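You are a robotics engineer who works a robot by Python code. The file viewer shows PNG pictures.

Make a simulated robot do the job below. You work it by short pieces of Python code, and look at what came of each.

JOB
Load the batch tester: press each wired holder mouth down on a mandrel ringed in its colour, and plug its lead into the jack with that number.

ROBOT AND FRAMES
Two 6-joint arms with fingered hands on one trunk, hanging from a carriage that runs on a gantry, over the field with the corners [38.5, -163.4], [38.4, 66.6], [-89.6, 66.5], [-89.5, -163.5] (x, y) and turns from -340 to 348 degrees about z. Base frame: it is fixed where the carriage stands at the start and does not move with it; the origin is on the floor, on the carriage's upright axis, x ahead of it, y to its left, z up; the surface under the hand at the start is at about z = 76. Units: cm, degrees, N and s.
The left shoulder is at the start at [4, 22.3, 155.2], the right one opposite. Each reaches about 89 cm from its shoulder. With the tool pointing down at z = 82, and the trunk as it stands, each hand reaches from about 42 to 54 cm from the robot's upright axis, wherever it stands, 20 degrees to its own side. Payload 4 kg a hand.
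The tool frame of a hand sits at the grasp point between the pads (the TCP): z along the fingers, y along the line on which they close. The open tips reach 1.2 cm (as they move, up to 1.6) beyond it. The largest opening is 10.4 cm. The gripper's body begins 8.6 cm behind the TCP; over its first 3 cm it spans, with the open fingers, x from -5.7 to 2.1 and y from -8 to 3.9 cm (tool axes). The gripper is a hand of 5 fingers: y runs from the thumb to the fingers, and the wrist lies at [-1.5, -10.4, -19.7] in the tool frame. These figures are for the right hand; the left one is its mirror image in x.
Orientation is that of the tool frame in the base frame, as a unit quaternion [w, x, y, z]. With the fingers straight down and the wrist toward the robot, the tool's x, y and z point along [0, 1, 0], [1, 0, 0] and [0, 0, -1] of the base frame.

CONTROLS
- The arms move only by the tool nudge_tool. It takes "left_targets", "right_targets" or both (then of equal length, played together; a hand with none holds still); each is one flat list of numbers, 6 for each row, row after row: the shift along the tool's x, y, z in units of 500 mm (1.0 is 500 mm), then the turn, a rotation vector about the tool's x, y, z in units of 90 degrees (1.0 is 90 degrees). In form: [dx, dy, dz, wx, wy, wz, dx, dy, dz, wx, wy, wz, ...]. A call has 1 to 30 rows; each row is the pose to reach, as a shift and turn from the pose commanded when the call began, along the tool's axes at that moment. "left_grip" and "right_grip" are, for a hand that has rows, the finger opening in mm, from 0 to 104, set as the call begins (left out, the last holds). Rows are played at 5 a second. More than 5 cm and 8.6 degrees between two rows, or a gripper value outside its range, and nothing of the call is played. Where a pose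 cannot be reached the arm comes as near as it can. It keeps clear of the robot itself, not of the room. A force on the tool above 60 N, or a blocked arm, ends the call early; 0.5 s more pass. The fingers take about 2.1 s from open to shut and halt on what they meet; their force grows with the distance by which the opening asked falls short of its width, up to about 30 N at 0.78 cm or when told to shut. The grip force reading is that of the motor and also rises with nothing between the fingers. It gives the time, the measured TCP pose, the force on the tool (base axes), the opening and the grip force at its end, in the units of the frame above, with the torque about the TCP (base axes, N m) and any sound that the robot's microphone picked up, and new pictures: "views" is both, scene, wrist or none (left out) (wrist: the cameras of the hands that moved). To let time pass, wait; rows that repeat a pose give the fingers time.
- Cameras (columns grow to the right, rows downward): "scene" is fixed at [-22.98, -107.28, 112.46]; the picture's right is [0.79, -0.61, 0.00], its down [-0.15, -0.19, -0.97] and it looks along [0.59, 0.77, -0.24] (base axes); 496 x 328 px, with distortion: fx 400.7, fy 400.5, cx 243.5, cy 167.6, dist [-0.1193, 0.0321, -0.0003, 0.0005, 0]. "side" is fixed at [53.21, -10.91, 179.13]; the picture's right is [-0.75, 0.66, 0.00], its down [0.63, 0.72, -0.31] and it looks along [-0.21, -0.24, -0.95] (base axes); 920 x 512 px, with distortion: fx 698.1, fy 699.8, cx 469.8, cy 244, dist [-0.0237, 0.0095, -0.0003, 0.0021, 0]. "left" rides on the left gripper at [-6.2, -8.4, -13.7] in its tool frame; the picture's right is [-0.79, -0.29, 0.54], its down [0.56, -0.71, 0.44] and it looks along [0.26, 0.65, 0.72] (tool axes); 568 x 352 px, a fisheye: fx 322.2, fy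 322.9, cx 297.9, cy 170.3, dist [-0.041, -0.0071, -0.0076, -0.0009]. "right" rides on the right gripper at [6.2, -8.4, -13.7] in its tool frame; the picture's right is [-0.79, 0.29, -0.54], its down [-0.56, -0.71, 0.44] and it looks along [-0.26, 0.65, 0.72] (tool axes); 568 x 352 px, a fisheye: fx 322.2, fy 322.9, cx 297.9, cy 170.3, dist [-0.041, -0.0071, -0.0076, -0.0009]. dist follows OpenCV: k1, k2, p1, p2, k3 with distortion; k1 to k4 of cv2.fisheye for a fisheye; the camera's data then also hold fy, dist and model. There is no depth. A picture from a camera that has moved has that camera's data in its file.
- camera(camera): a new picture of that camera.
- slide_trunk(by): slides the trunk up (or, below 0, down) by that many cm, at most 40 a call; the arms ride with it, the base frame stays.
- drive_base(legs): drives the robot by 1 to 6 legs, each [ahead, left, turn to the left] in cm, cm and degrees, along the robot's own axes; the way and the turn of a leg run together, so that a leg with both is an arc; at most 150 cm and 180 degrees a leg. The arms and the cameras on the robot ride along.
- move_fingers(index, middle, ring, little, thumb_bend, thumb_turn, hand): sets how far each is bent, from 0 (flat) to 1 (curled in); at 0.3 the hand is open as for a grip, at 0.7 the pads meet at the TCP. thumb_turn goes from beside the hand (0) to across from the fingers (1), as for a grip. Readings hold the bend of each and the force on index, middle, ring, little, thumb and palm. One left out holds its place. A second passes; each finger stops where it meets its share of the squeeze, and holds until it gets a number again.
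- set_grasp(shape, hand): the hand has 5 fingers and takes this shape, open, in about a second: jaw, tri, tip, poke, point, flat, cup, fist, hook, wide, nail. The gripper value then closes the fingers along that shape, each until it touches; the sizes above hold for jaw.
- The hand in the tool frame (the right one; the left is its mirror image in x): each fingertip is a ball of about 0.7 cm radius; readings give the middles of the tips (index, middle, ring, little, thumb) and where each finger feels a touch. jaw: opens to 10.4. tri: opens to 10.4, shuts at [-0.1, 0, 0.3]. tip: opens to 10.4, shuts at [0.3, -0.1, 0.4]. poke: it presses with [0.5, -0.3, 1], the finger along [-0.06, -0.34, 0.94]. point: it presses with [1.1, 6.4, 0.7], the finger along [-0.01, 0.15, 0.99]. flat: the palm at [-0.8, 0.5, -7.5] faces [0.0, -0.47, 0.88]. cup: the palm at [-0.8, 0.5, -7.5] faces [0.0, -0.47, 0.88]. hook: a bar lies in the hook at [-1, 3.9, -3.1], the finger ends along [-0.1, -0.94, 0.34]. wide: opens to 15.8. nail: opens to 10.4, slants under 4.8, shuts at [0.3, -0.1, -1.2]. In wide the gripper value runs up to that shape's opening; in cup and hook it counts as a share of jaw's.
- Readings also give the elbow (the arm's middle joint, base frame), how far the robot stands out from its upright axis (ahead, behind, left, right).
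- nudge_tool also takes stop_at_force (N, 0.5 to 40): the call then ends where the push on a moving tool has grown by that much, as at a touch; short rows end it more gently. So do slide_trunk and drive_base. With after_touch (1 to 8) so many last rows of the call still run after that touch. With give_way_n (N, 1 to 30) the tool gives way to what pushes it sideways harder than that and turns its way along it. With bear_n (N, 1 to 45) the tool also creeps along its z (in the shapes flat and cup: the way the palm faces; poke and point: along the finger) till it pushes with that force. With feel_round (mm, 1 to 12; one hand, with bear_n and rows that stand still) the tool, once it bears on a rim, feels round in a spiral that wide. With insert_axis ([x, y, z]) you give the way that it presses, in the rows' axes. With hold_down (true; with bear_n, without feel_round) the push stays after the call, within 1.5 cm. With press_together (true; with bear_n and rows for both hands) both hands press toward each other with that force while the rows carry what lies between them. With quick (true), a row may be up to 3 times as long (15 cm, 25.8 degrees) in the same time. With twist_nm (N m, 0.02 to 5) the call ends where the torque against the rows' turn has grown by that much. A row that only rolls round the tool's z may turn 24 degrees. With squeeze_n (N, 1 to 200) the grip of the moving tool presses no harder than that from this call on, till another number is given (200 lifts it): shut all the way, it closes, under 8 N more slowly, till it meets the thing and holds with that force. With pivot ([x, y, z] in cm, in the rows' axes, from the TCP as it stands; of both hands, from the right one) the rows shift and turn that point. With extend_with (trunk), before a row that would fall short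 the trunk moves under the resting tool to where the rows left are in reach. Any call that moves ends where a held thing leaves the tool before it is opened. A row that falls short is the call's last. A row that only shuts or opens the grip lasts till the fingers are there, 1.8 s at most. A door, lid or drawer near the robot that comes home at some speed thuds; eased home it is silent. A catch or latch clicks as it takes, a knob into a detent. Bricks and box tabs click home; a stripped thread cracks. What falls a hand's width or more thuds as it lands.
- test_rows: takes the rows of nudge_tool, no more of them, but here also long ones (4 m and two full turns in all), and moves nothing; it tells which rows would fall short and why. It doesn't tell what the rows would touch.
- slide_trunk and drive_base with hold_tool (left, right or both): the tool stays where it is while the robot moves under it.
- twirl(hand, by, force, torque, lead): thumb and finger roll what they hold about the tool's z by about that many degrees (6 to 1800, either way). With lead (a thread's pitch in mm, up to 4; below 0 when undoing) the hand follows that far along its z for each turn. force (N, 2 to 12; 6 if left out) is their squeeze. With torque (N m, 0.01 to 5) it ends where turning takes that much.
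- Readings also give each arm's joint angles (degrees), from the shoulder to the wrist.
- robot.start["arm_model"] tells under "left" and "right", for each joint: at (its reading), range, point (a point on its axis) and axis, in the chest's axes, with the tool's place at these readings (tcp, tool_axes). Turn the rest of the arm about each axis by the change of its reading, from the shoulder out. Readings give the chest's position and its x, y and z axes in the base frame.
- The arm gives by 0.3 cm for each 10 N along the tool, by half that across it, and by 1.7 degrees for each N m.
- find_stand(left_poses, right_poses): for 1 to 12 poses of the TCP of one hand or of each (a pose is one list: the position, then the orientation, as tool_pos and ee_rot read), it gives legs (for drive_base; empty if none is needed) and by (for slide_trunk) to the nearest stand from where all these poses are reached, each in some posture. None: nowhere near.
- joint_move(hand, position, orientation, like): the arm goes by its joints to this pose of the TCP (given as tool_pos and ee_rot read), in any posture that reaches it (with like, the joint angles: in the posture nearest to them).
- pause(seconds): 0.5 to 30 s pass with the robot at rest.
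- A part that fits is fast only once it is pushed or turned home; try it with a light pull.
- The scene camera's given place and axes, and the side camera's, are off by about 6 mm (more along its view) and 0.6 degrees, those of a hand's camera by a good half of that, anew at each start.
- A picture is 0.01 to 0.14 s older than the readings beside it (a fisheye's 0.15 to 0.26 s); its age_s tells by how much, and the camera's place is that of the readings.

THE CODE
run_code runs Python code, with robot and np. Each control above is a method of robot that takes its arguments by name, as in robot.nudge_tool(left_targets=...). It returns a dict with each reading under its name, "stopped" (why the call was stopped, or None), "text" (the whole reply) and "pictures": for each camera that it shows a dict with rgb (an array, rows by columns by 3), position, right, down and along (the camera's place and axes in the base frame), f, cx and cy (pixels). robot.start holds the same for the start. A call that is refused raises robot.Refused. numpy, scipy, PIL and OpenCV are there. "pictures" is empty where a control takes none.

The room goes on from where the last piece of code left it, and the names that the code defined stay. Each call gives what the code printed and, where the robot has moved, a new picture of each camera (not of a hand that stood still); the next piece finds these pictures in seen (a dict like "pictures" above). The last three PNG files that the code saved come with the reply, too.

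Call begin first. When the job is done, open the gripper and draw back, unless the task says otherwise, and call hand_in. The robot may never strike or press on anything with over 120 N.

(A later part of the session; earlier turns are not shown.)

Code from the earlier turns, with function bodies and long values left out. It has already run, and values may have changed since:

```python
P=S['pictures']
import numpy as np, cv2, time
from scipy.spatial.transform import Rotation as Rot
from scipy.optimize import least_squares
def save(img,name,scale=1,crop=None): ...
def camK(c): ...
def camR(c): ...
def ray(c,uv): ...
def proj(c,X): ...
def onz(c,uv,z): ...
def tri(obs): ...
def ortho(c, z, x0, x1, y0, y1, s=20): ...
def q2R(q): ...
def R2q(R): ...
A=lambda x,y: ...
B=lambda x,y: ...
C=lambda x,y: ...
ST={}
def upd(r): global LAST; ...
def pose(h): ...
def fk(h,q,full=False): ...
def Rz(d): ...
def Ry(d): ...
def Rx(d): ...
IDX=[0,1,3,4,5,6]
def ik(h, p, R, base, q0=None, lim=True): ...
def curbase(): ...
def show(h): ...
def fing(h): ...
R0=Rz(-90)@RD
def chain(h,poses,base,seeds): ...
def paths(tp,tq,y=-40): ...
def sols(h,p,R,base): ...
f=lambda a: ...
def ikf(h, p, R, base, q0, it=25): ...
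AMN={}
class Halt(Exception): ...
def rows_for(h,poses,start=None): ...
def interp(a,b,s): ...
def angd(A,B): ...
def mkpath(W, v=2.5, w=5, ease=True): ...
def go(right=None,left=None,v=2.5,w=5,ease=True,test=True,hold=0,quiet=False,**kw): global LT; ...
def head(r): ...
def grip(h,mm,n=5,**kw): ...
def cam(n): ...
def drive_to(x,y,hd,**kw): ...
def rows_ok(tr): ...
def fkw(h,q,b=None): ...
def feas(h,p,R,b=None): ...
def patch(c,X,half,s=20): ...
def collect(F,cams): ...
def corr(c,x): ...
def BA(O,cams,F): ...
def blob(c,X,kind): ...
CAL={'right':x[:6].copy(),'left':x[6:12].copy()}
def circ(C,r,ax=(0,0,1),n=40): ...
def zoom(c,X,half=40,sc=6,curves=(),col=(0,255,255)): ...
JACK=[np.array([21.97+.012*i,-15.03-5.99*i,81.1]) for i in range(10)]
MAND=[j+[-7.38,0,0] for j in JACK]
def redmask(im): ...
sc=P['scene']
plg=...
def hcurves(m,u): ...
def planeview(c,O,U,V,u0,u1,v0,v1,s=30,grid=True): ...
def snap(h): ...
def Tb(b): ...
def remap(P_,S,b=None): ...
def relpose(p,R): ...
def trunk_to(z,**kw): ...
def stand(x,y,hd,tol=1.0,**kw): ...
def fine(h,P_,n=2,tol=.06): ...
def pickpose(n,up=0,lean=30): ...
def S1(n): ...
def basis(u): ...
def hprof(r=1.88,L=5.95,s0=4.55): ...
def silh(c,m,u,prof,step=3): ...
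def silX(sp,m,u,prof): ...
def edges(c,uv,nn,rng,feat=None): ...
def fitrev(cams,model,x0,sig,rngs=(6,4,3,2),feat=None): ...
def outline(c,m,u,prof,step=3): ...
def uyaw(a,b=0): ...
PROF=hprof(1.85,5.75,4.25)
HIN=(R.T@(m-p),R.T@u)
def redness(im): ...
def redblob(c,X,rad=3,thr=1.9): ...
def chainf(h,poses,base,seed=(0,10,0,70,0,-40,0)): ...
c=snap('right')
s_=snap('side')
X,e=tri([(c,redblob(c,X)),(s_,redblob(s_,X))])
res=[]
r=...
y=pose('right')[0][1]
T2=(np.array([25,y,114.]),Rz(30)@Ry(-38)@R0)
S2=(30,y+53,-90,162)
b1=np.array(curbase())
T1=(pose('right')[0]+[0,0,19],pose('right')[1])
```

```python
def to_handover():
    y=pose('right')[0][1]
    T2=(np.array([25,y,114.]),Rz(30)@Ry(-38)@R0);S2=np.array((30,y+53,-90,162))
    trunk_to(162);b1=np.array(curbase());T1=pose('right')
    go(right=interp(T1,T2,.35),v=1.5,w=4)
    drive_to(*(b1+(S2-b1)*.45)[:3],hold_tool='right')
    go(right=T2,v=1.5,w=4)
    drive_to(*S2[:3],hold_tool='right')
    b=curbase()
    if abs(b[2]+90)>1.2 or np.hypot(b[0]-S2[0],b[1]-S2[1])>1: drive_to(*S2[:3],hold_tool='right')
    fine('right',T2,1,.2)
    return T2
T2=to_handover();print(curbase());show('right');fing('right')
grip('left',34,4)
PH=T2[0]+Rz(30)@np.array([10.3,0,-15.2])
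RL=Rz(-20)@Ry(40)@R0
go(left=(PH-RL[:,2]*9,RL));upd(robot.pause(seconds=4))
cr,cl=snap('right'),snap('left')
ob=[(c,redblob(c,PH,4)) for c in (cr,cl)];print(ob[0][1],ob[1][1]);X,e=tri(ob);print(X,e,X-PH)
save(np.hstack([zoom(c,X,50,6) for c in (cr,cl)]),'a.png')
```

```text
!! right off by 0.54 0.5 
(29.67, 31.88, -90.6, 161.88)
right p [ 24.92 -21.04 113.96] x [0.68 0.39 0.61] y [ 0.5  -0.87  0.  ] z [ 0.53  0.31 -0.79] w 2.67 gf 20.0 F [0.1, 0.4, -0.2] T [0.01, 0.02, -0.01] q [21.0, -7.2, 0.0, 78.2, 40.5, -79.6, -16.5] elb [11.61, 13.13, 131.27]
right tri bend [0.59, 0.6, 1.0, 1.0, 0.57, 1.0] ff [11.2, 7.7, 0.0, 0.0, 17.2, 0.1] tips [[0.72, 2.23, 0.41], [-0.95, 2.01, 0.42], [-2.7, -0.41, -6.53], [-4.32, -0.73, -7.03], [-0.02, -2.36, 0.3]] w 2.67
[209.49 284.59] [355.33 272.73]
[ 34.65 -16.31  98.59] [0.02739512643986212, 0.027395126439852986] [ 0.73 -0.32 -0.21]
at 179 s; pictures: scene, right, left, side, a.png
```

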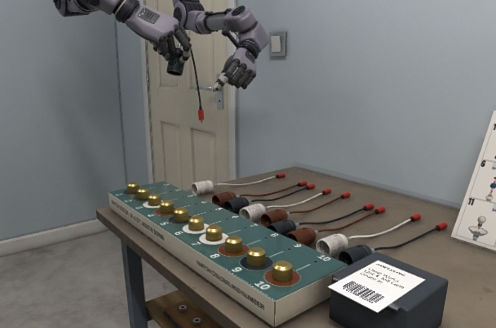

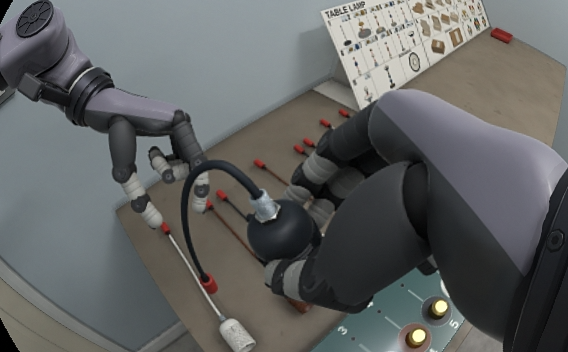

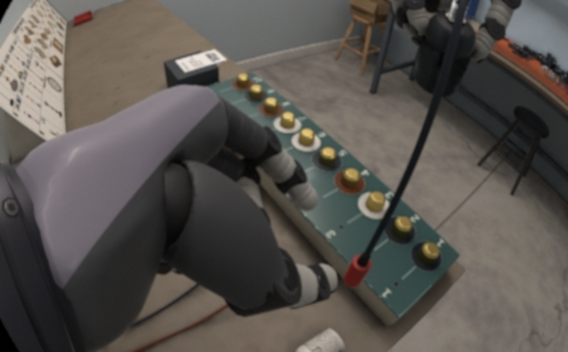

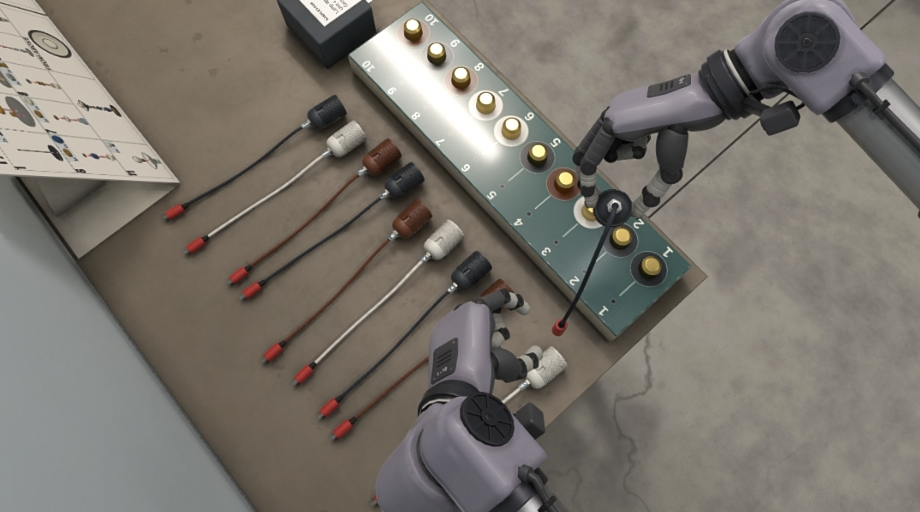

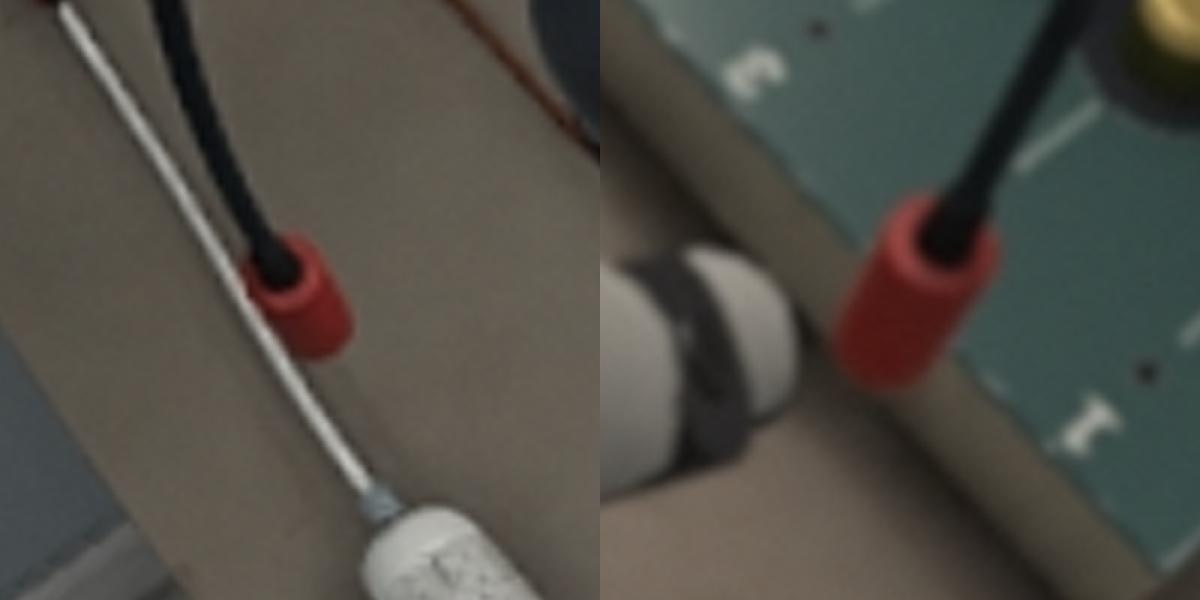

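```python
def fred(im): return (np.clip(redness(im),1,2.6)*40)[...,None]
def pprof(r=.72,L=2.8): return [(0,r-.08),(.1,r),(L-.1,r),(L,r-.08)]
def uab(a,b): return Rx(a)@Ry(b)@np.array([0,0,1.])
cs_=snap('side')
x0=np.r_[X,0,0,.72,2.8]
mod=lambda x:(x[:3]-uab(x[3],x[4])*x[6]/2,uab(x[3],x[4]),pprof(x[5],x[6]))
x,e=fitrev([cr,cl,cs_],mod,x0,[.3,.3,.3,8,8,.1,.3],feat=fred);print(x,e)
x2,e=fitrev([cr,cl],mod,x0,[.3,.3,.3,8,8,.1,.3],feat=fred);print(x2,e)
save(np.hstack([zoom(c,X,30,7,[outline(c,*mod(x))]) for c in (cr,cl,cs_)]),'a.png')
```

```text
[ 34.68 -16.3   99.08   1.55  -2.59   0.62   2.81] 0.21822873891717773
[ 34.69 -16.3   99.07   1.39  -2.79   0.63   2.81] 0.2089627968750442
at 179 s; pictures: a.png
```

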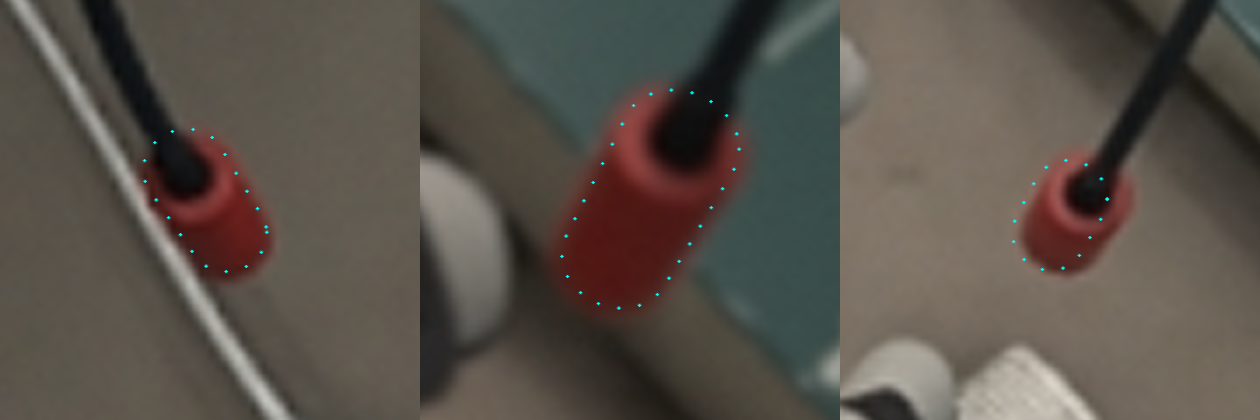

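```python
def fred2(im): return (np.clip(im[...,0]-(im[...,1]+im[...,2])/2,0,None))[...,None]*1.0
fred=fred2
x,e=fitrev([cr,cl],mod,x0,[.3,.3,.3,8,8,.1,.3],feat=fred);print(x,e)
PR,PLn=x[5],x[6]
GL=np.array([-.33,-.05,.38])
def plugpose(xp,back=0,sh=.25):
    u=uab(xp[3],xp[4]);Rr=Rot.align_vectors([u],[[0,0,1.]])[0].as_matrix()@RL
    return (xp[:3]+sh*u-Rr@GL-back*Rr[:,2],Rr)
go(left=plugpose(x,3.0),v=1.5,hold=1);upd(robot.pause(seconds=1))
cr,cl=snap('right'),snap('left')
pm=lambda x:(x[:3]-uab(x[3],x[4])*PLn/2,uab(x[3],x[4]),pprof(PR,PLn))
x1,e=fitrev([cr,cl],pm,x[:5],[.3,.3,.3,4,4],feat=fred);print(x1,e)
go(left=plugpose(x1),v=1,hold=1);fine('left',plugpose(x1));upd(robot.pause(seconds=1))
cr2,cl2=snap('right'),snap('left');show('left');fing('left');print(plugpose(x1)[0])
save(np.hstack([zoom(c,x1[:3],45,4,[outline(c,*pm(x1))]) for c in (cr,cl,cr2,cl2)]),'a.png')
```

```text
[ 34.69 -16.3   99.04   0.88  -2.77   0.71   2.78] 0.054728665595299236
!! left off by 0.35 0.3 
[ 34.69 -16.22  98.89   0.37  -2.26] 0.15408322231798555
left p [ 35.13 -16.43  99.34] x [ 0.74 -0.26 -0.62] y [-0.35 -0.94 -0.01] z [-0.58  0.22 -0.79] w 2.97 gf 0.0 F [0.7, 0.1, -0.6] T [0.03, 0.01, 0.0] q [13.4, -4.9, 0.0, 62.4, 46.6, -55.8, -26.4] elb [49.25, 16.89, 129.32]
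left tip bend [0.57, 0.93, 0.95, 0.96, 0.59, 1.0] ff [0.1, 0.0, 0.0, 0.0, 0.1, 0.0] tips [[-0.82, 2.32, 0.46], [0.98, -0.38, -4.72], [2.59, -0.71, -5.55], [4.16, -0.9, -6.07], [0.0, -2.45, 0.41]] w 2.97
[ 35.12 -16.44  99.24]
at 185 s; pictures: scene, left, side, a.png
```

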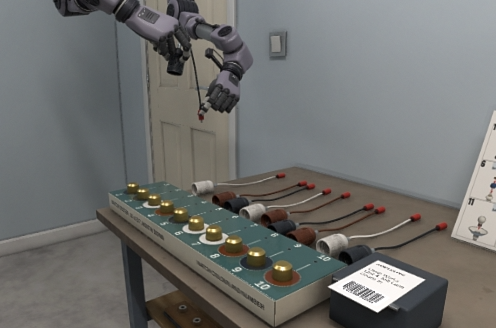

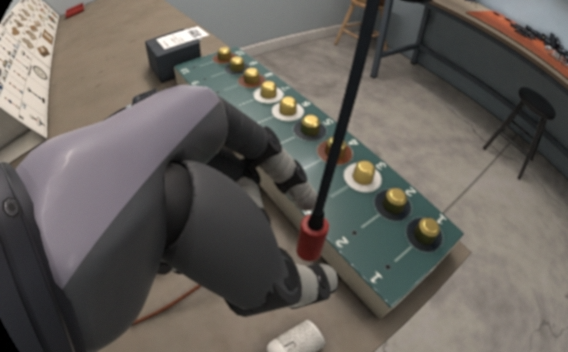

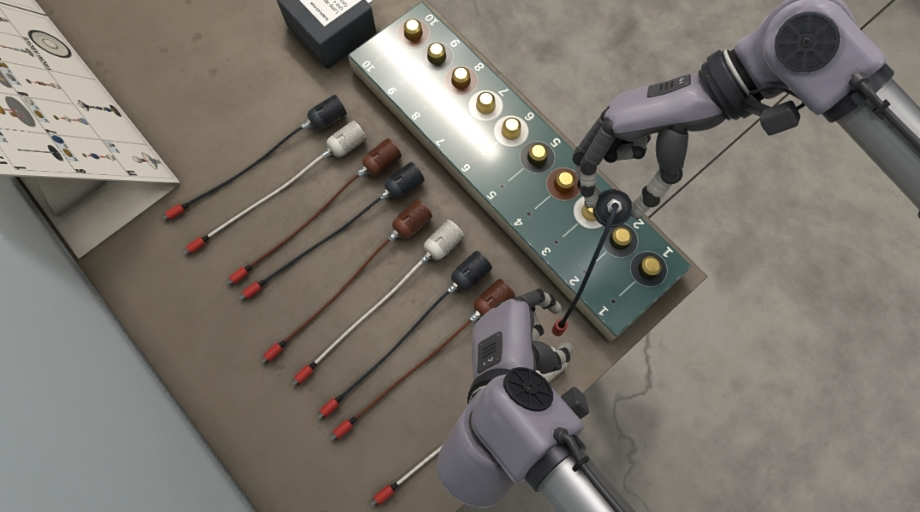

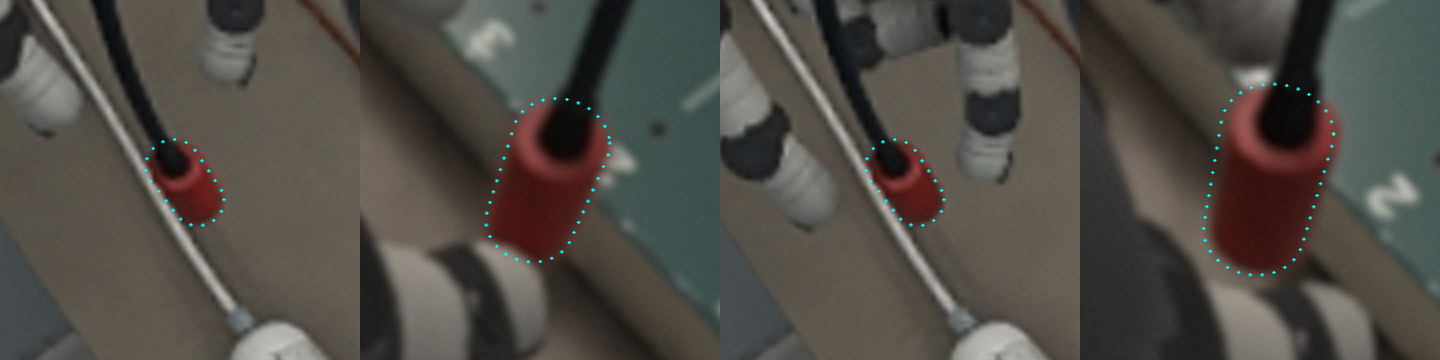

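```python
r=grip('left',0,7,squeeze_n=20);print(head(r));show('left');fing('left');print(r.get('left_touch'))
cr3,cl3=snap('right'),snap('left')
x2,e=fitrev([cr3,cl3],pm,x1,[.3,.3,.3,10,10],feat=fred);print(x2,e)
p,R=pose('left');print(R.T@(x2[:3]-p),R.T@uab(*x2[3:5]))
save(np.hstack([zoom(c,x1[:3],45,6,[outline(c,*pm(x2))]) for c in (cr3,cl3)]),'a.png')
```

```text
left p [ 35.12 -16.43  99.34] x [ 0.74 -0.26 -0.62] y [-0.35 -0.94 -0.01] z [-0.58  0.22 -0.79] w 1.18 gf 9.6 F [-0.5, 0.4, -0.1] T [0.0, -0.02, 0.0] q [13.4, -4.9, 0.0, 62.4, 46.6, -55.8, -26.4] elb [49.25, 16.89, 129.32]
left tip bend [0.67, 1.0, 1.0, 1.0, 0.66, 1.0] ff [8.6, 0.0, 0.0, 0.0, 8.7, 0.1] tips [[-0.67, 1.18, 0.36], [1.03, -0.36, -5.89], [2.69, -0.47, -6.64], [4.41, -0.67, -7.0], [-0.1, -1.2, 0.22]] w 1.18
[[-0.61, 0.67, 0.4], None, None, None, [-0.16, -0.67, 0.42]]
[ 34.64 -16.11  98.91  -0.7   -5.34] 0.11353841892535388
[-0.17 -0.12  0.69] [-0.69  0.01 -0.73]
at 188 s; pictures: scene, left, side, a.png
```

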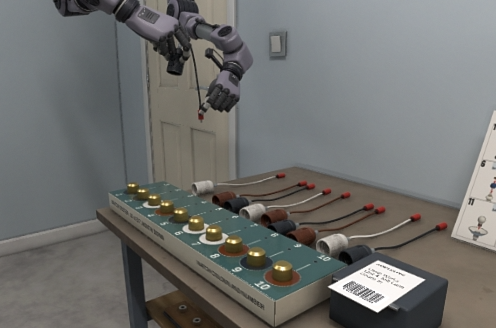

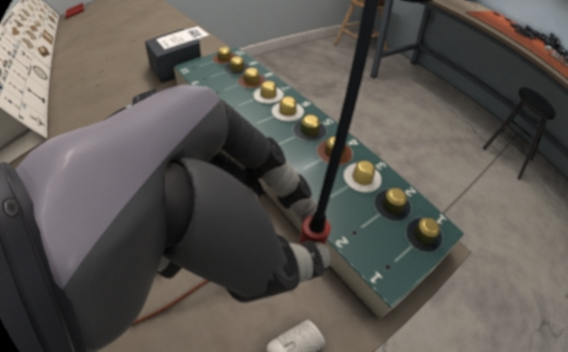

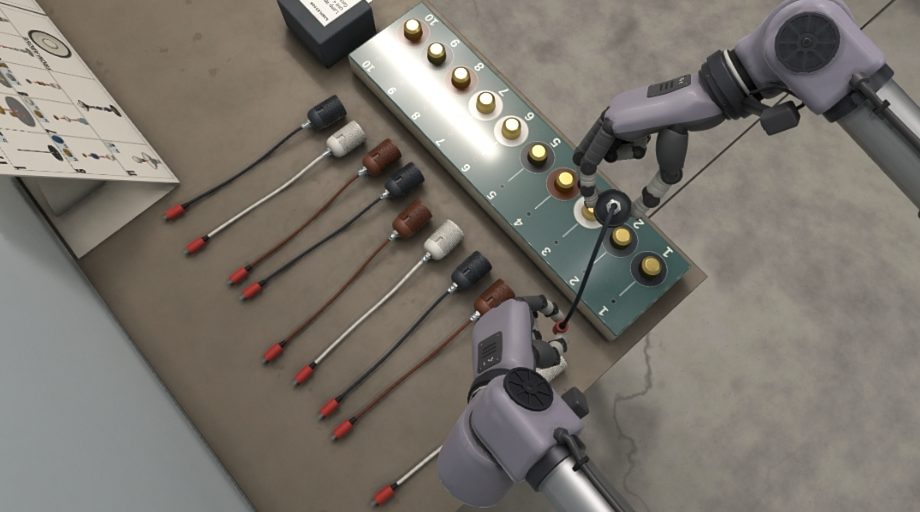

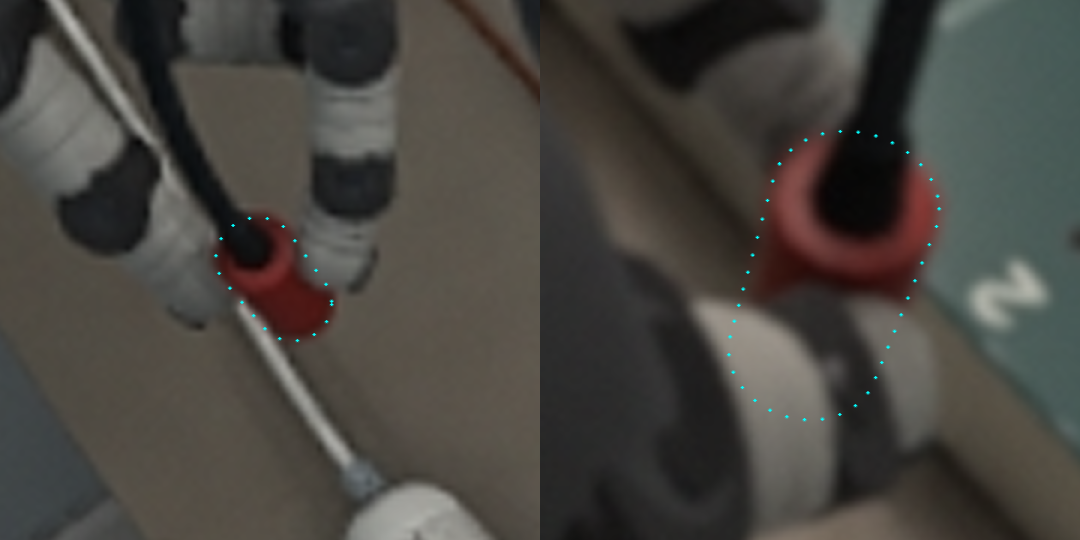

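```python
PIN=(R.T@(x2[:3]-p),R.T@uab(*x2[3:5]))
RP=Rz(20)@Ry(-60)@R0
def align(Rnom,u_tool):
    u=Rnom@u_tool
    return Rot.align_vectors([[0,0,1.]],[u])[0].as_matrix()@Rnom
def holdpose(i,up,HIN,dxy=(0,0)):
    R=align(RP,HIN[1]);return (MAND[i]+[dxy[0],dxy[1],up]-R@HIN[0],R)
def S3(i): return (18,JACK[i][1]+50,-90,148)
st=0;S=S3(st)
LW=(np.array([29,JACK[st][1]-1,92.]),RL)
print(f(chainf('right',[holdpose(st,12,HIN),holdpose(st,0,HIN)],S)),f(chainf('left',[LW,LW],S)))
go(right=remap(holdpose(st,8,HIN),S),left=remap(LW,S),v=1.5,w=4)
show('right');show('left');fing('left')
stand(*S[:3]);trunk_to(S[3]);print(curbase())
go(right=holdpose(st,4.5,HIN),left=LW,v=1.5,hold=1);show('right');show('left')
cr,cl,cs_,cc=snap('right'),snap('left'),snap('side'),snap('scene')
p,R=pose('right');m,u=p+R@HIN[0],R@HIN[1]
save(np.hstack([zoom(c,m+2*u,hf,s,[outline(c,m,u,PROF),circ(MAND[st]+[0,0,2.5],.95,n=14),circ(MAND[st],2.7)]) for c,hf,s in ((cr,60,4),(cl,60,4),(cc,24,10))]),'a.png')
```

```text
None ([12.0, 66.0, 0.0], [[14, 1, 73, 51, -66, -19], [14, 1, 73, 51, -66, -19]])
!! left off by 0.36 0.3 
right p [ 25.33 -18.48 106.79] x [0.47 0.17 0.86] y [ 0.33 -0.94  0.  ] z [ 0.82  0.28 -0.5 ] w 2.75 gf 19.8 F [0.9, 0.0, -0.8] T [-0.04, 0.03, -0.01] q [19.4, -0.4, 0.0, 58.6, 68.8, -65.9, -22.5] elb [7.57, 13.71, 130.51]
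left p [ 40.05 -19.56 106.  ] x [ 0.72 -0.27 -0.64] y [-0.35 -0.94 -0.  ] z [-0.6   0.23 -0.77] w 1.18 gf 9.0 F [-0.4, 0.9, 0.2] T [-0.01, 0.01, -0.02] q [14.6, 1.3, 0.0, 72.8, 50.2, -65.5, -18.8] elb [52.78, 16.01, 129.44]
left tip bend [0.67, 1.0, 1.0, 1.0, 0.67, 1.0] ff [7.9, 0.1, 0.0, 0.0, 8.0, 0.0] tips [[-0.67, 1.18, 0.36], [1.03, -0.36, -5.89], [2.69, -0.47, -6.64], [4.41, -0.67, -7.0], [-0.08, -1.23, 0.32]] w 1.18
(17.83, 34.98, -89.7, 148.17)
right p [ 14.27 -15.18  89.17] x [0.47 0.17 0.86] y [ 0.34 -0.94  0.  ] z [ 0.81  0.29 -0.5 ] w 2.71 gf 20.0 F [-0.1, -0.3, 0.1] T [-0.03, -0.03, 0.03] q [25.3, -0.1, 0.0, 41.7, 74.5, -62.2, -34.1] elb [-4.31, 13.73, 118.12]
left p [ 28.91 -15.96  91.95] x [ 0.73 -0.26 -0.64] y [-0.34 -0.94 -0.  ] z [-0.6   0.22 -0.77] w 1.18 gf 8.9 F [0.2, 0.0, -0.3] T [0.01, 0.0, 0.01] q [14.3, 1.4, 0.0, 73.0, 50.3, -65.6, -18.9] elb [40.84, 19.59, 115.34]
at 196 s; pictures: scene, right, left, side, a.png
```

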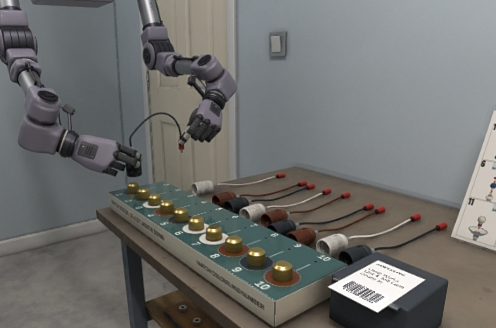

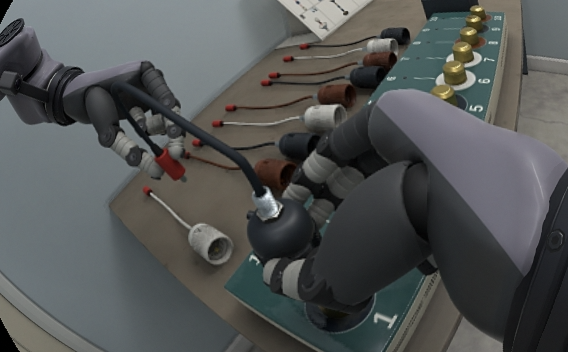

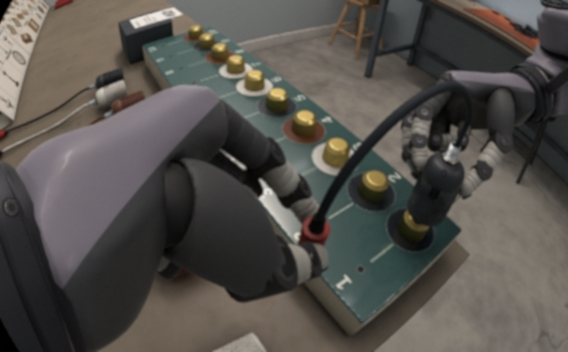

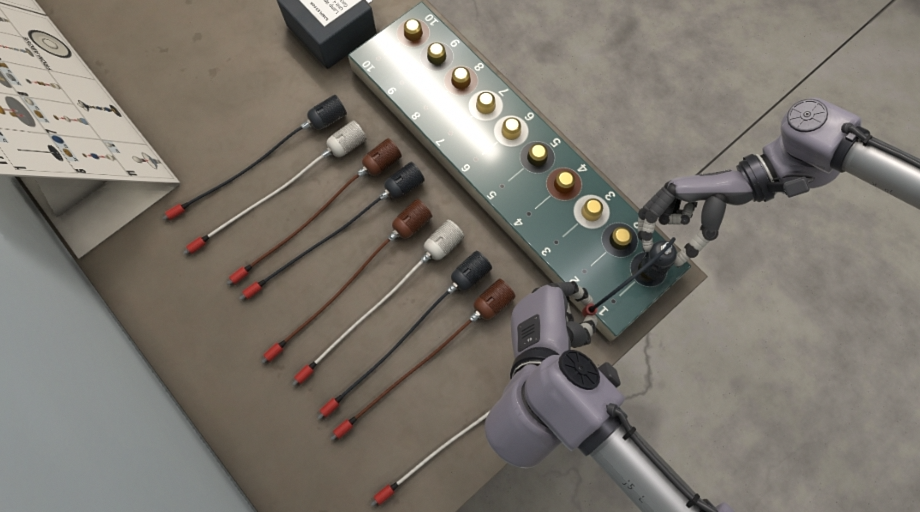

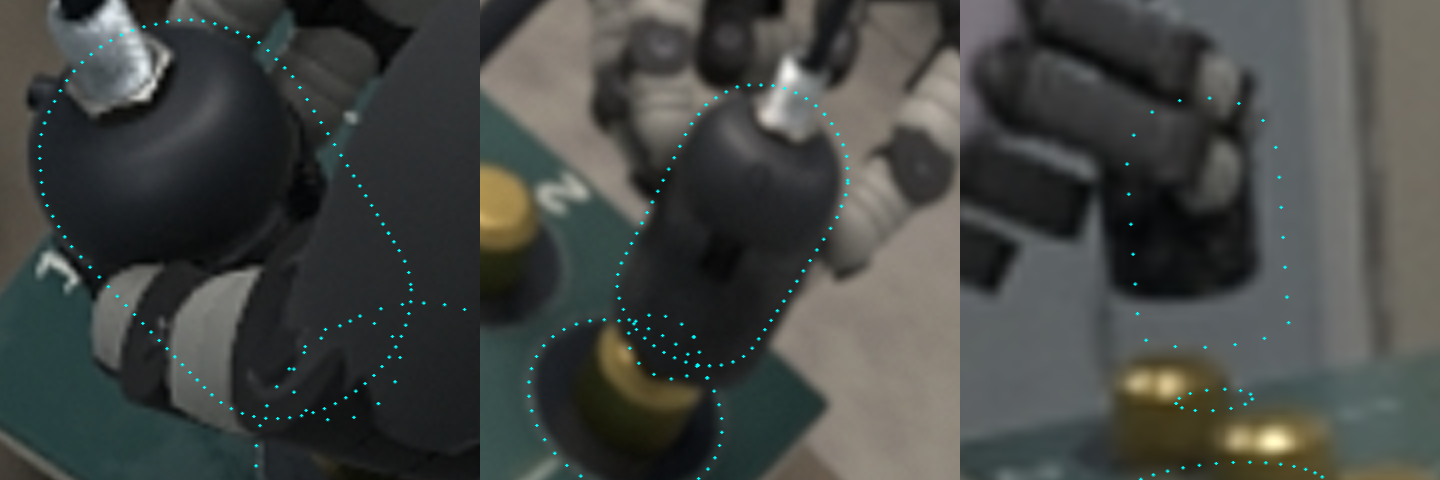

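```python
MPROF=[(0,1.3),(2.0,1.3),(2.5,.95)]
tp=[(172,137),(212,160),(257,182),(310,209),(363,240),(425,273),(497,309),(578,351),(668,400),(770,455)]
pg=[(763,102),(799,118),(849,133),(882,146),(946,166),(1022,180),(1116,227),(1161,240),(1303,269),(1407,305)]
sd0=P['side']
Xs=[MAND[i]+[0,0,2.5] for i in range(10)]+[JACK[i] for i in (0,6,7,8,9)]+[onz(corr(sd0,CAL['side']*0),proj(sd0,X),76.85)+[.1,.1,0] for X in plg]
Us=[A(*t) for t in tp]+[A(*t) for t in [(323,165),(622,310),(703,352),(797,397),(902,447)]]+[A(*t) for t in pg]
p,R=pose('left');Xp=p+R@PIN[0];cc0=cam('scene');Xs+=[Xp]*3;Us+=[redblob(cc0,Xp,3,1.6)]*3
Xs=np.array(Xs);Us=np.array(Us)
s=least_squares(lambda x:np.r_[(proj(corr(sc,x),Xs)-Us).ravel(),x/np.array([.6,.6,1,.6,.6,.6])*.5],np.zeros(6),loss='soft_l1',f_scale=.5)
print(s.x,s.fun.round(1));CAL['scene']=s.x
cc=snap('scene')
p,R=pose('right');m,u=p+R@HIN[0],R@HIN[1]
hm=lambda x:(x[:3]-uab(x[3],x[4])*3,uab(x[3],x[4]),PROF)
x0=np.r_[m+3*u,0,0]
xh,e=fitrev([cr,cl,cc],hm,x0,[.2,.2,.2,3,3]);print(xh-x0,e,hm(xh)[0]-m)
save(np.hstack([zoom(c,m+2*u,hf,s,[outline(c,*hm(xh)),outline(c,MAND[st],np.array([0,0,1.]),MPROF)]) for c,hf,s in ((cr,60,4),(cl,60,4),(cc,24,10))]),'a.png')
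```

```text
[ 0.41  0.39 -0.08 -0.43  0.37  1.06] [  0.5   0.1   0.6  -0.2   0.5   0.3  -0.4   0.2   0.2  -0.2   0.2  -0.2  -0.2   0.1  -0.6  -0.   -0.4  -0.4   0.2  -0.6 -10.3  -3.1   0.4   2.1   0.6   1.4
   0.2   1.1   0.1   1.    0.5   0.7   0.3   0.6   0.4   0.7   0.3   0.3   0.1   0.2   0.1   0.1  -0.4  -0.1  -0.3  -0.2  -0.6  -0.7  -0.3  -0.9  -0.4  -0.8
  -0.4  -0.8  -0.4  -0.8   0.3   0.3  -0.   -0.4   0.3   0.9]
[ 0.35  0.16 -0.15  4.56 -1.95] 0.2962407209545145 [ 0.45  0.39 -0.14]
at 196 s; pictures: a.png
```

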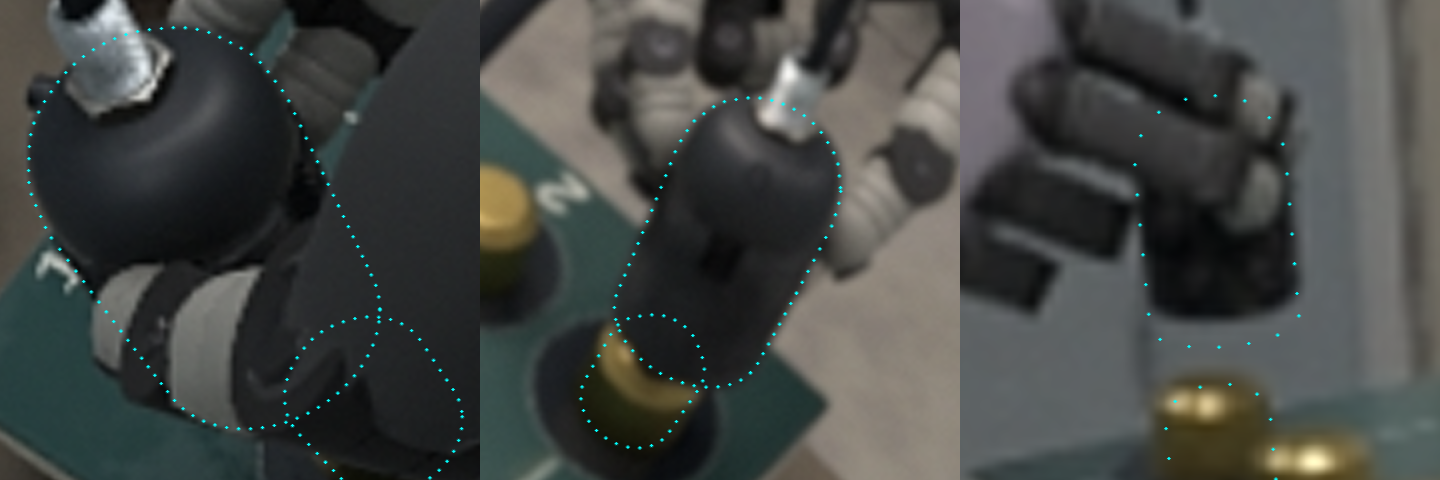

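```python
x0=np.r_[m+3*u+[.3,.15,.3],2,-1,5.7]
hm2=lambda x:(x[:3]-uab(x[3],x[4])*3,uab(x[3],x[4]),hprof(1.85,x[5],x[5]-1.5))
xh,e=fitrev([cr,cl,cc],hm2,x0,[.3,.3,.3,3,3,.3],rngs=(8,6,4,3));print(xh,e,hm2(xh)[0]-m)
im1=np.hstack([zoom(c,m+2*u,hf,s,[outline(c,*hm2(xh))]) for c,hf,s in ((cr,60,4),(cl,60,4),(cc,24,10))])
mm,uu,_=hm2(xh);HIN2=(R.T@(mm-p),R.T@uu);print(HIN,HIN2)
def S3(i): return (18,JACK[i][1]+48,-90,143)
S=S3(st);print(f(chainf('right',[holdpose(st,5,HIN2),holdpose(st,0,HIN2)],S)),f(chainf('left',[LW,LW],S)))
trunk_to(143,hold_tool='both');drive_to(*S[:3],hold_tool='both');print(curbase())
go(right=holdpose(st,3.3,HIN2),hold=1,v=1);fine('right',holdpose(st,3.3,HIN2))
cl,cc=snap('left'),snap('scene')
p,R=pose('right');m,u=p+R@HIN2[0],R@HIN2[1];print(m-MAND[st])
im2=np.hstack([zoom(c,m+1*u,hf,s,[outline(c,m,u,PROF)]) for c,hf,s in ((snap('side'),30,8),(cl,60,4),(cc,24,10))])
save(np.vstack([im1,im2]),'a.png')
```

```text
[ 15.04 -14.87  88.27   4.35  -1.91   5.84] 0.31387706662026144 [ 0.43  0.39 -0.21]
(array([-2.95, -0.01,  2.25]), array([ 0.86,  0.  , -0.5 ])) (array([-2.86, -0.23,  2.82]), array([ 0.83,  0.06, -0.55]))
([10.0, 63.0, 16.0], [[11, -1, 75, 65, -67, -19], [16, 0, 59, 71, -63, -30]]) ([12.0, 72.0, 0.0], [[9, 1, 89, 48, -72, -11], [9, 1, 89, 48, -72, -11]])
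(18.11, 33.13, -90.1, 143.1)
[0.08 0.11 3.31]
at 202 s; pictures: scene, right, side, a.png
```

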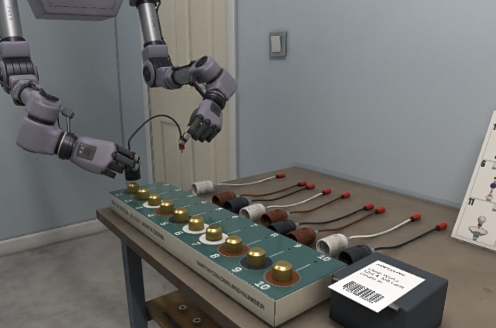

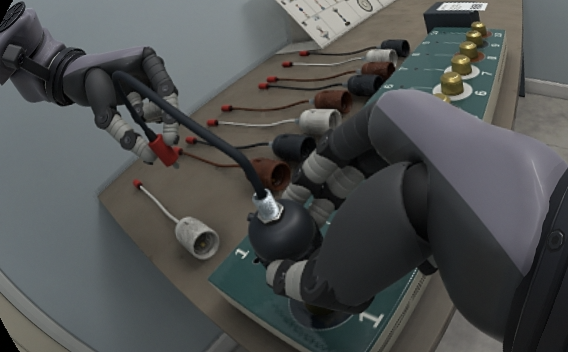

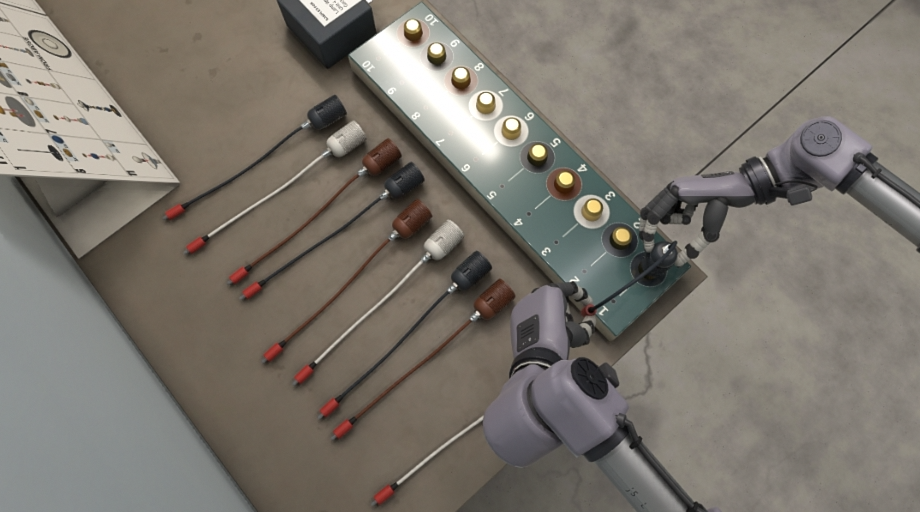

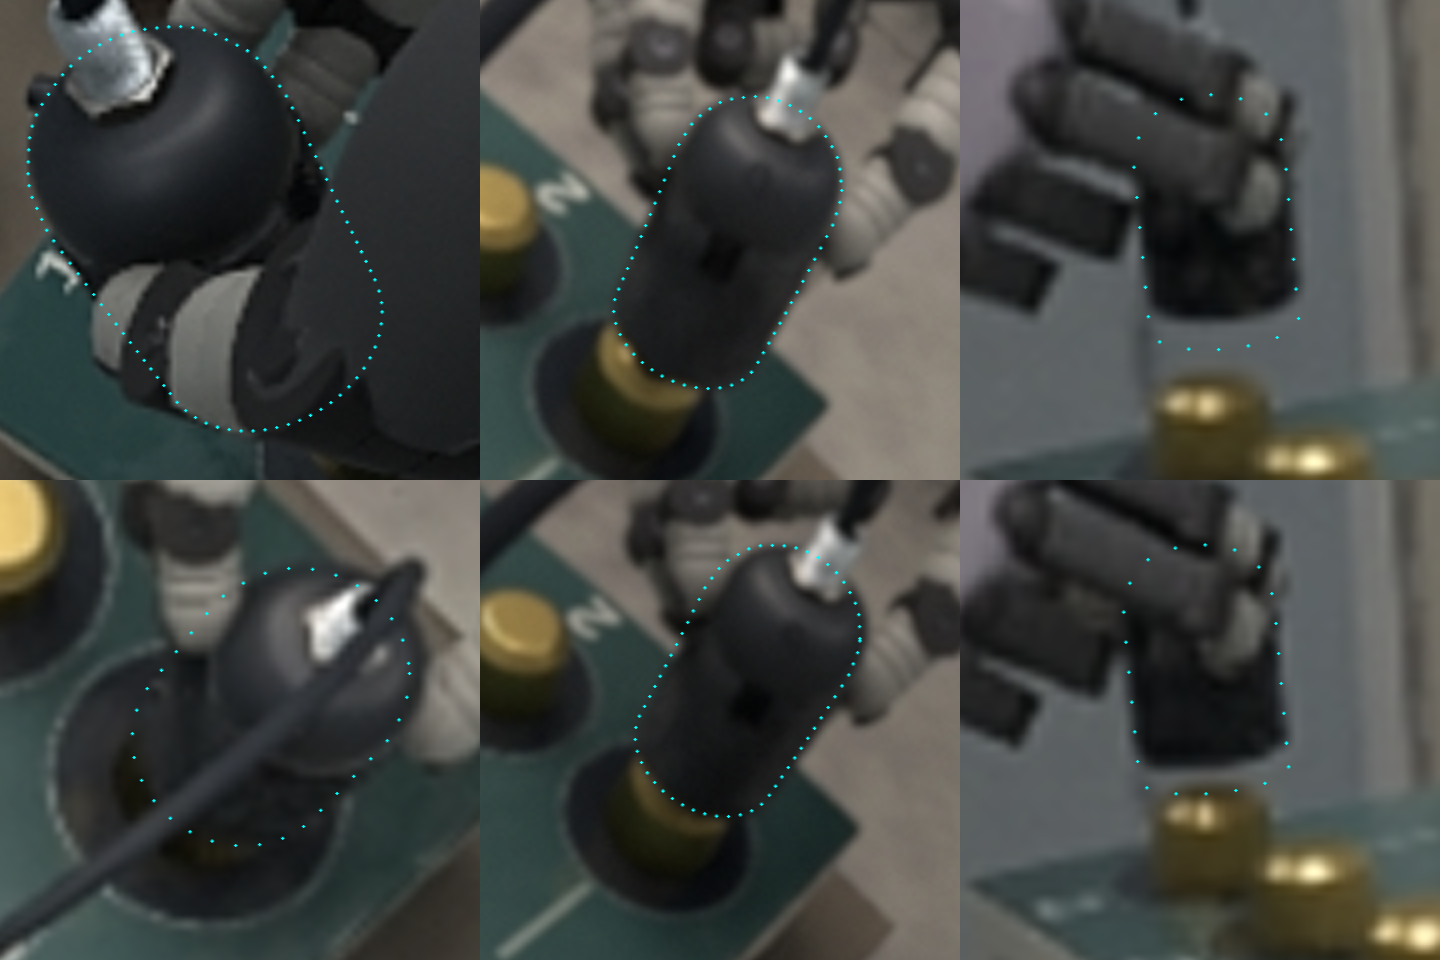

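```python
def mouth(H): 
    p,R=pose('right');return p+R@H[0]
for up in (2.4,1.8,1.2,.6,0.0):
    r=go(right=holdpose(st,up,HIN2),v=.25,ease=False,test=False,stop_at_force=8,hold=2)
    print(up,mouth(HIN2)-MAND[st],ST['right_force'],r.get('right_mean force'),ST['right_torque'],ST['right_finger forces'],head(r))
    if r['stopped']: break
cl,cc=snap('left'),snap('scene')
p,R=pose('right');m,u=p+R@HIN2[0],R@HIN2[1]
save(np.hstack([zoom(c,m+1*u,hf,s) for c,hf,s in ((cl,60,4),(cc,24,10))]),'a.png')
```

```text
2.4 [-0.27  0.13  2.41] [0.1, 0.1, 1.0] [-0.37, -0.1, -0.21] [-0.02, 0.0, -0.02] [10.0, 8.5, 0.0, 0.1, 17.6, 0.0] 
1.8 [ 0.02 -0.14  1.72] [0.2, 1.0, 1.1] [-0.65, 0.11, 0.69] [-0.01, -0.02, -0.05] [10.0, 8.8, 0.0, 0.1, 17.5, 0.1] 
1.2 [ 0.2  -0.06  1.23] [-1.8, -1.8, 0.7] [-1.62, -0.75, 0.52] [-0.02, 0.08, -0.01] [9.8, 10.2, 0.0, 0.0, 18.2, 0.1] 
0.6 [-0.02  0.04  0.61] [-1.0, -2.2, 1.8] [-0.52, -2.29, 1.85] [-0.06, -0.02, -0.02] [10.1, 10.9, 0.1, 0.0, 17.3, 0.0] 
0.0 [ 0.01 -0.    0.27] [-1.6, -2.6, 9.1] [-1.78, -2.1, 7.88] [-0.05, -0.03, 0.0] [11.8, 10.3, 0.1, 0.1, 18.2, 0.0]
at 209 s; pictures: scene, right, side, a.png
```

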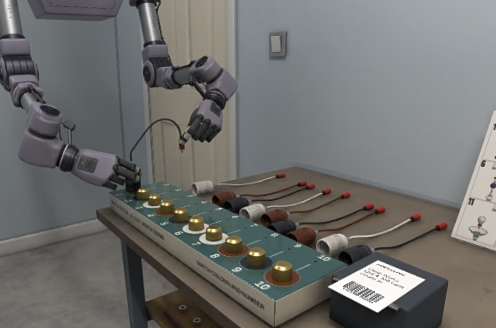

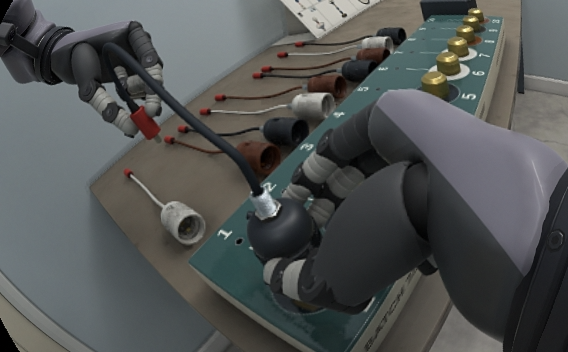

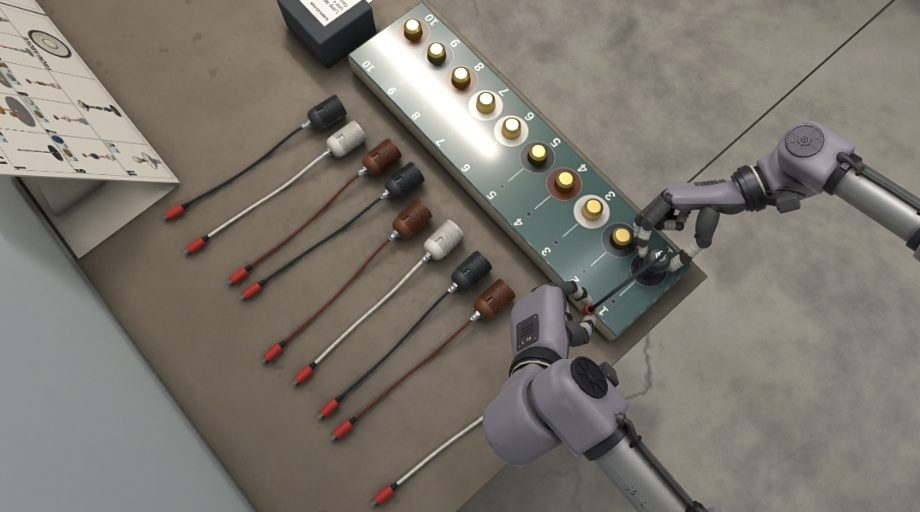

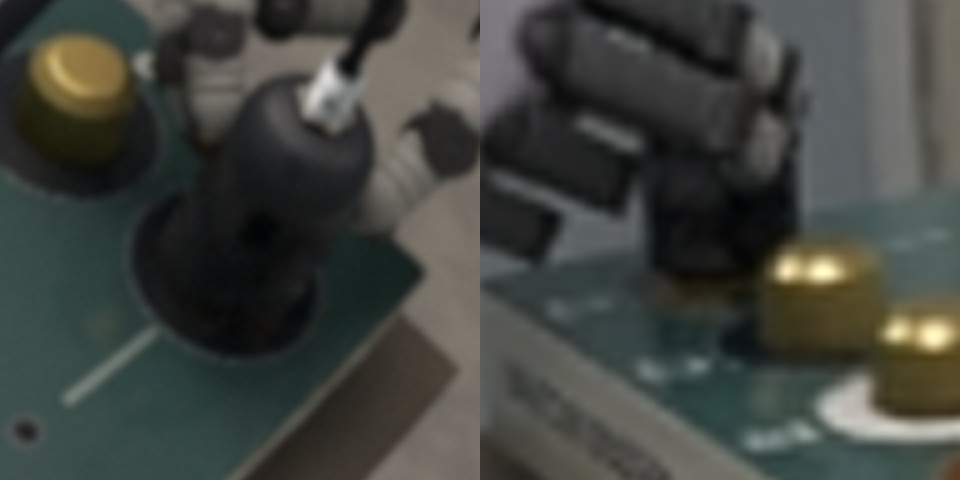

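```python
def step(h,d,n=1,hold=2,**kw):
    R=pose(h)[1];d=np.array(d,float);rows=[]
    for i in list(range(1,n+1))+[n]*hold: rows+=list(R.T@d*i/n/50)+[0,0,0]
    return upd(robot.nudge_tool(**{h+'_targets':[float(v) for v in rows]},**kw))
def mf(h): return np.array(LAST.get(h+'_mean force',ST[h+'_force']))
for k in range(6):
    F=mf('right')
    r=step('right',[F[0]*.015,F[1]*.015,-.15],1,3)
    print(mouth(HIN2)-MAND[st],mf('right'),ST['right_torque'],ST['right_finger forces'],head(r),r.get('sound'))
    if mf('right')[2]>20: break
print(r['text'])
cl,cc=snap('left'),snap('scene')
save(np.hstack([zoom(c,m+1*u,hf,s) for c,hf,s in ((cl,60,4),(cc,24,10))]),'a.png')
```

```text
[-0.01 -0.06  0.11] [-1.25 -1.61  6.53] [-0.06, -0.02, -0.01] [11.6, 9.9, 0.0, 0.1, 18.2, 0.0]  None
[ 0.02 -0.14 -0.09] [-1.84 -0.64  7.82] [-0.05, -0.04, -0.04] [10.7, 9.6, 0.0, 0.0, 17.6, 0.0]  None
[ 0.01 -0.18 -0.11] [-1.44  1.9  11.36] [-0.01, -0.03, 0.04] [10.4, 8.8, 0.0, 0.0, 18.9, 0.1]  None
[ 0.02 -0.19 -0.13] [-1.27  1.04 13.96] [-0.02, -0.05, 0.05] [11.3, 8.9, 0.0, 0.0, 19.4, 0.0]  None
[-0.16 -0.13 -0.1 ] [-0.01  1.58 16.35] [-0.02, -0.03, 0.04] [11.7, 8.7, 0.0, 0.0, 18.7, 0.1]  None
[-0.15 -0.14 -0.14] [-0.04  2.74 19.08] [-0.07, -0.11, 0.15] [12.8, 9.9, 0.0, 0.0, 21.2, 0.0]  None
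time_s: 214.7
left_tool_pos: [28.98, -16.12, 92.04]
left_ee_rot: [-0.061, 0.926, -0.164, -0.334]
left_force: [-0.4, -0.5, 0.1]
left_mean force: [0.13, 0.05, -0.29]
left_torque: [0.01, -0.02, 0.01]
left_gripper_width: 1.13
left_grasp_force: 9.9
left_shape: tip
left_bend: [0.67, 1.0, 1.0, 1.0, 0.67, 1.0]
left_finger forces: [7.8, 0.0, 0.0, 0.0, 8.0, 0.1]
left_fingertips: [[-0.67, 1.19, 0.43], [1.03, -0.36, -5.89], [2.69, -0.47, -6.64], [4.41, -0.67, -7.0], [0.11, -1.09, 0.3]]
left_touch: [[-0.56, 0.65, 0.51], -, -, -, [-0.13, -0.71, 0.37]]
left_joint angles: [8.6, 1.5, 0.0, 89.1, 47.4, -72.3, -10.4]
left_elbow: [41.03, 20.6, 109.55]
right_tool_pos: [13.67, -15.41, 84.9]
right_ee_rot: [-0.055, 0.862, 0.172, 0.474]
right_force: [0.7, 2.2, 18.9]
right_mean force: [-0.04, 2.74, 19.08]
right_torque: [-0.07, -0.11, 0.15]
right_gripper_width: 2.9
right_grasp_force: 19.9
right_shape: tri
right_bend: [0.59, 0.61, 1.0, 1.0, 0.57, 1.0]
right_finger forces: [12.8, 9.9, 0.0, 0.0, 21.2, 0.0]
right_fingertips: [[0.72, 2.23, 0.41], [-0.95, 2.01, 0.42], [-2.7, -0.41, -6.53], [-4.32, -0.73, -7.03], [0.03, -2.31, 0.2]]
right_touch: [[0.54, 1.84, 0.4], [-0.69, 1.66, 0.95], -, -, [0.26, -1.83, 0.4]]
right_joint angles: [16.9, -0.1, 0.0, 56.6, 71.9, -63.0, -31.9]
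right_elbow: [-4.16, 16.08, 110.95]
right joints allow a turn about the tool's z of: [50.0, -10.0]
trunk travel left (down, up): [-60.3, 19.7]
robot x, y, heading: [18.11, 33.13, -90.1]
stands out: [55.4, 9.4, 33.1, 29.8]
chest position: [18.02, 32.85, 143.03]
chest axes: [[-0.0024, -1.0, 0.0007], [1.0, -0.0024, -0.0001], [0.0001, 0.0007, 1.0]]
at 215 s; pictures: scene, right, side, a.png
```

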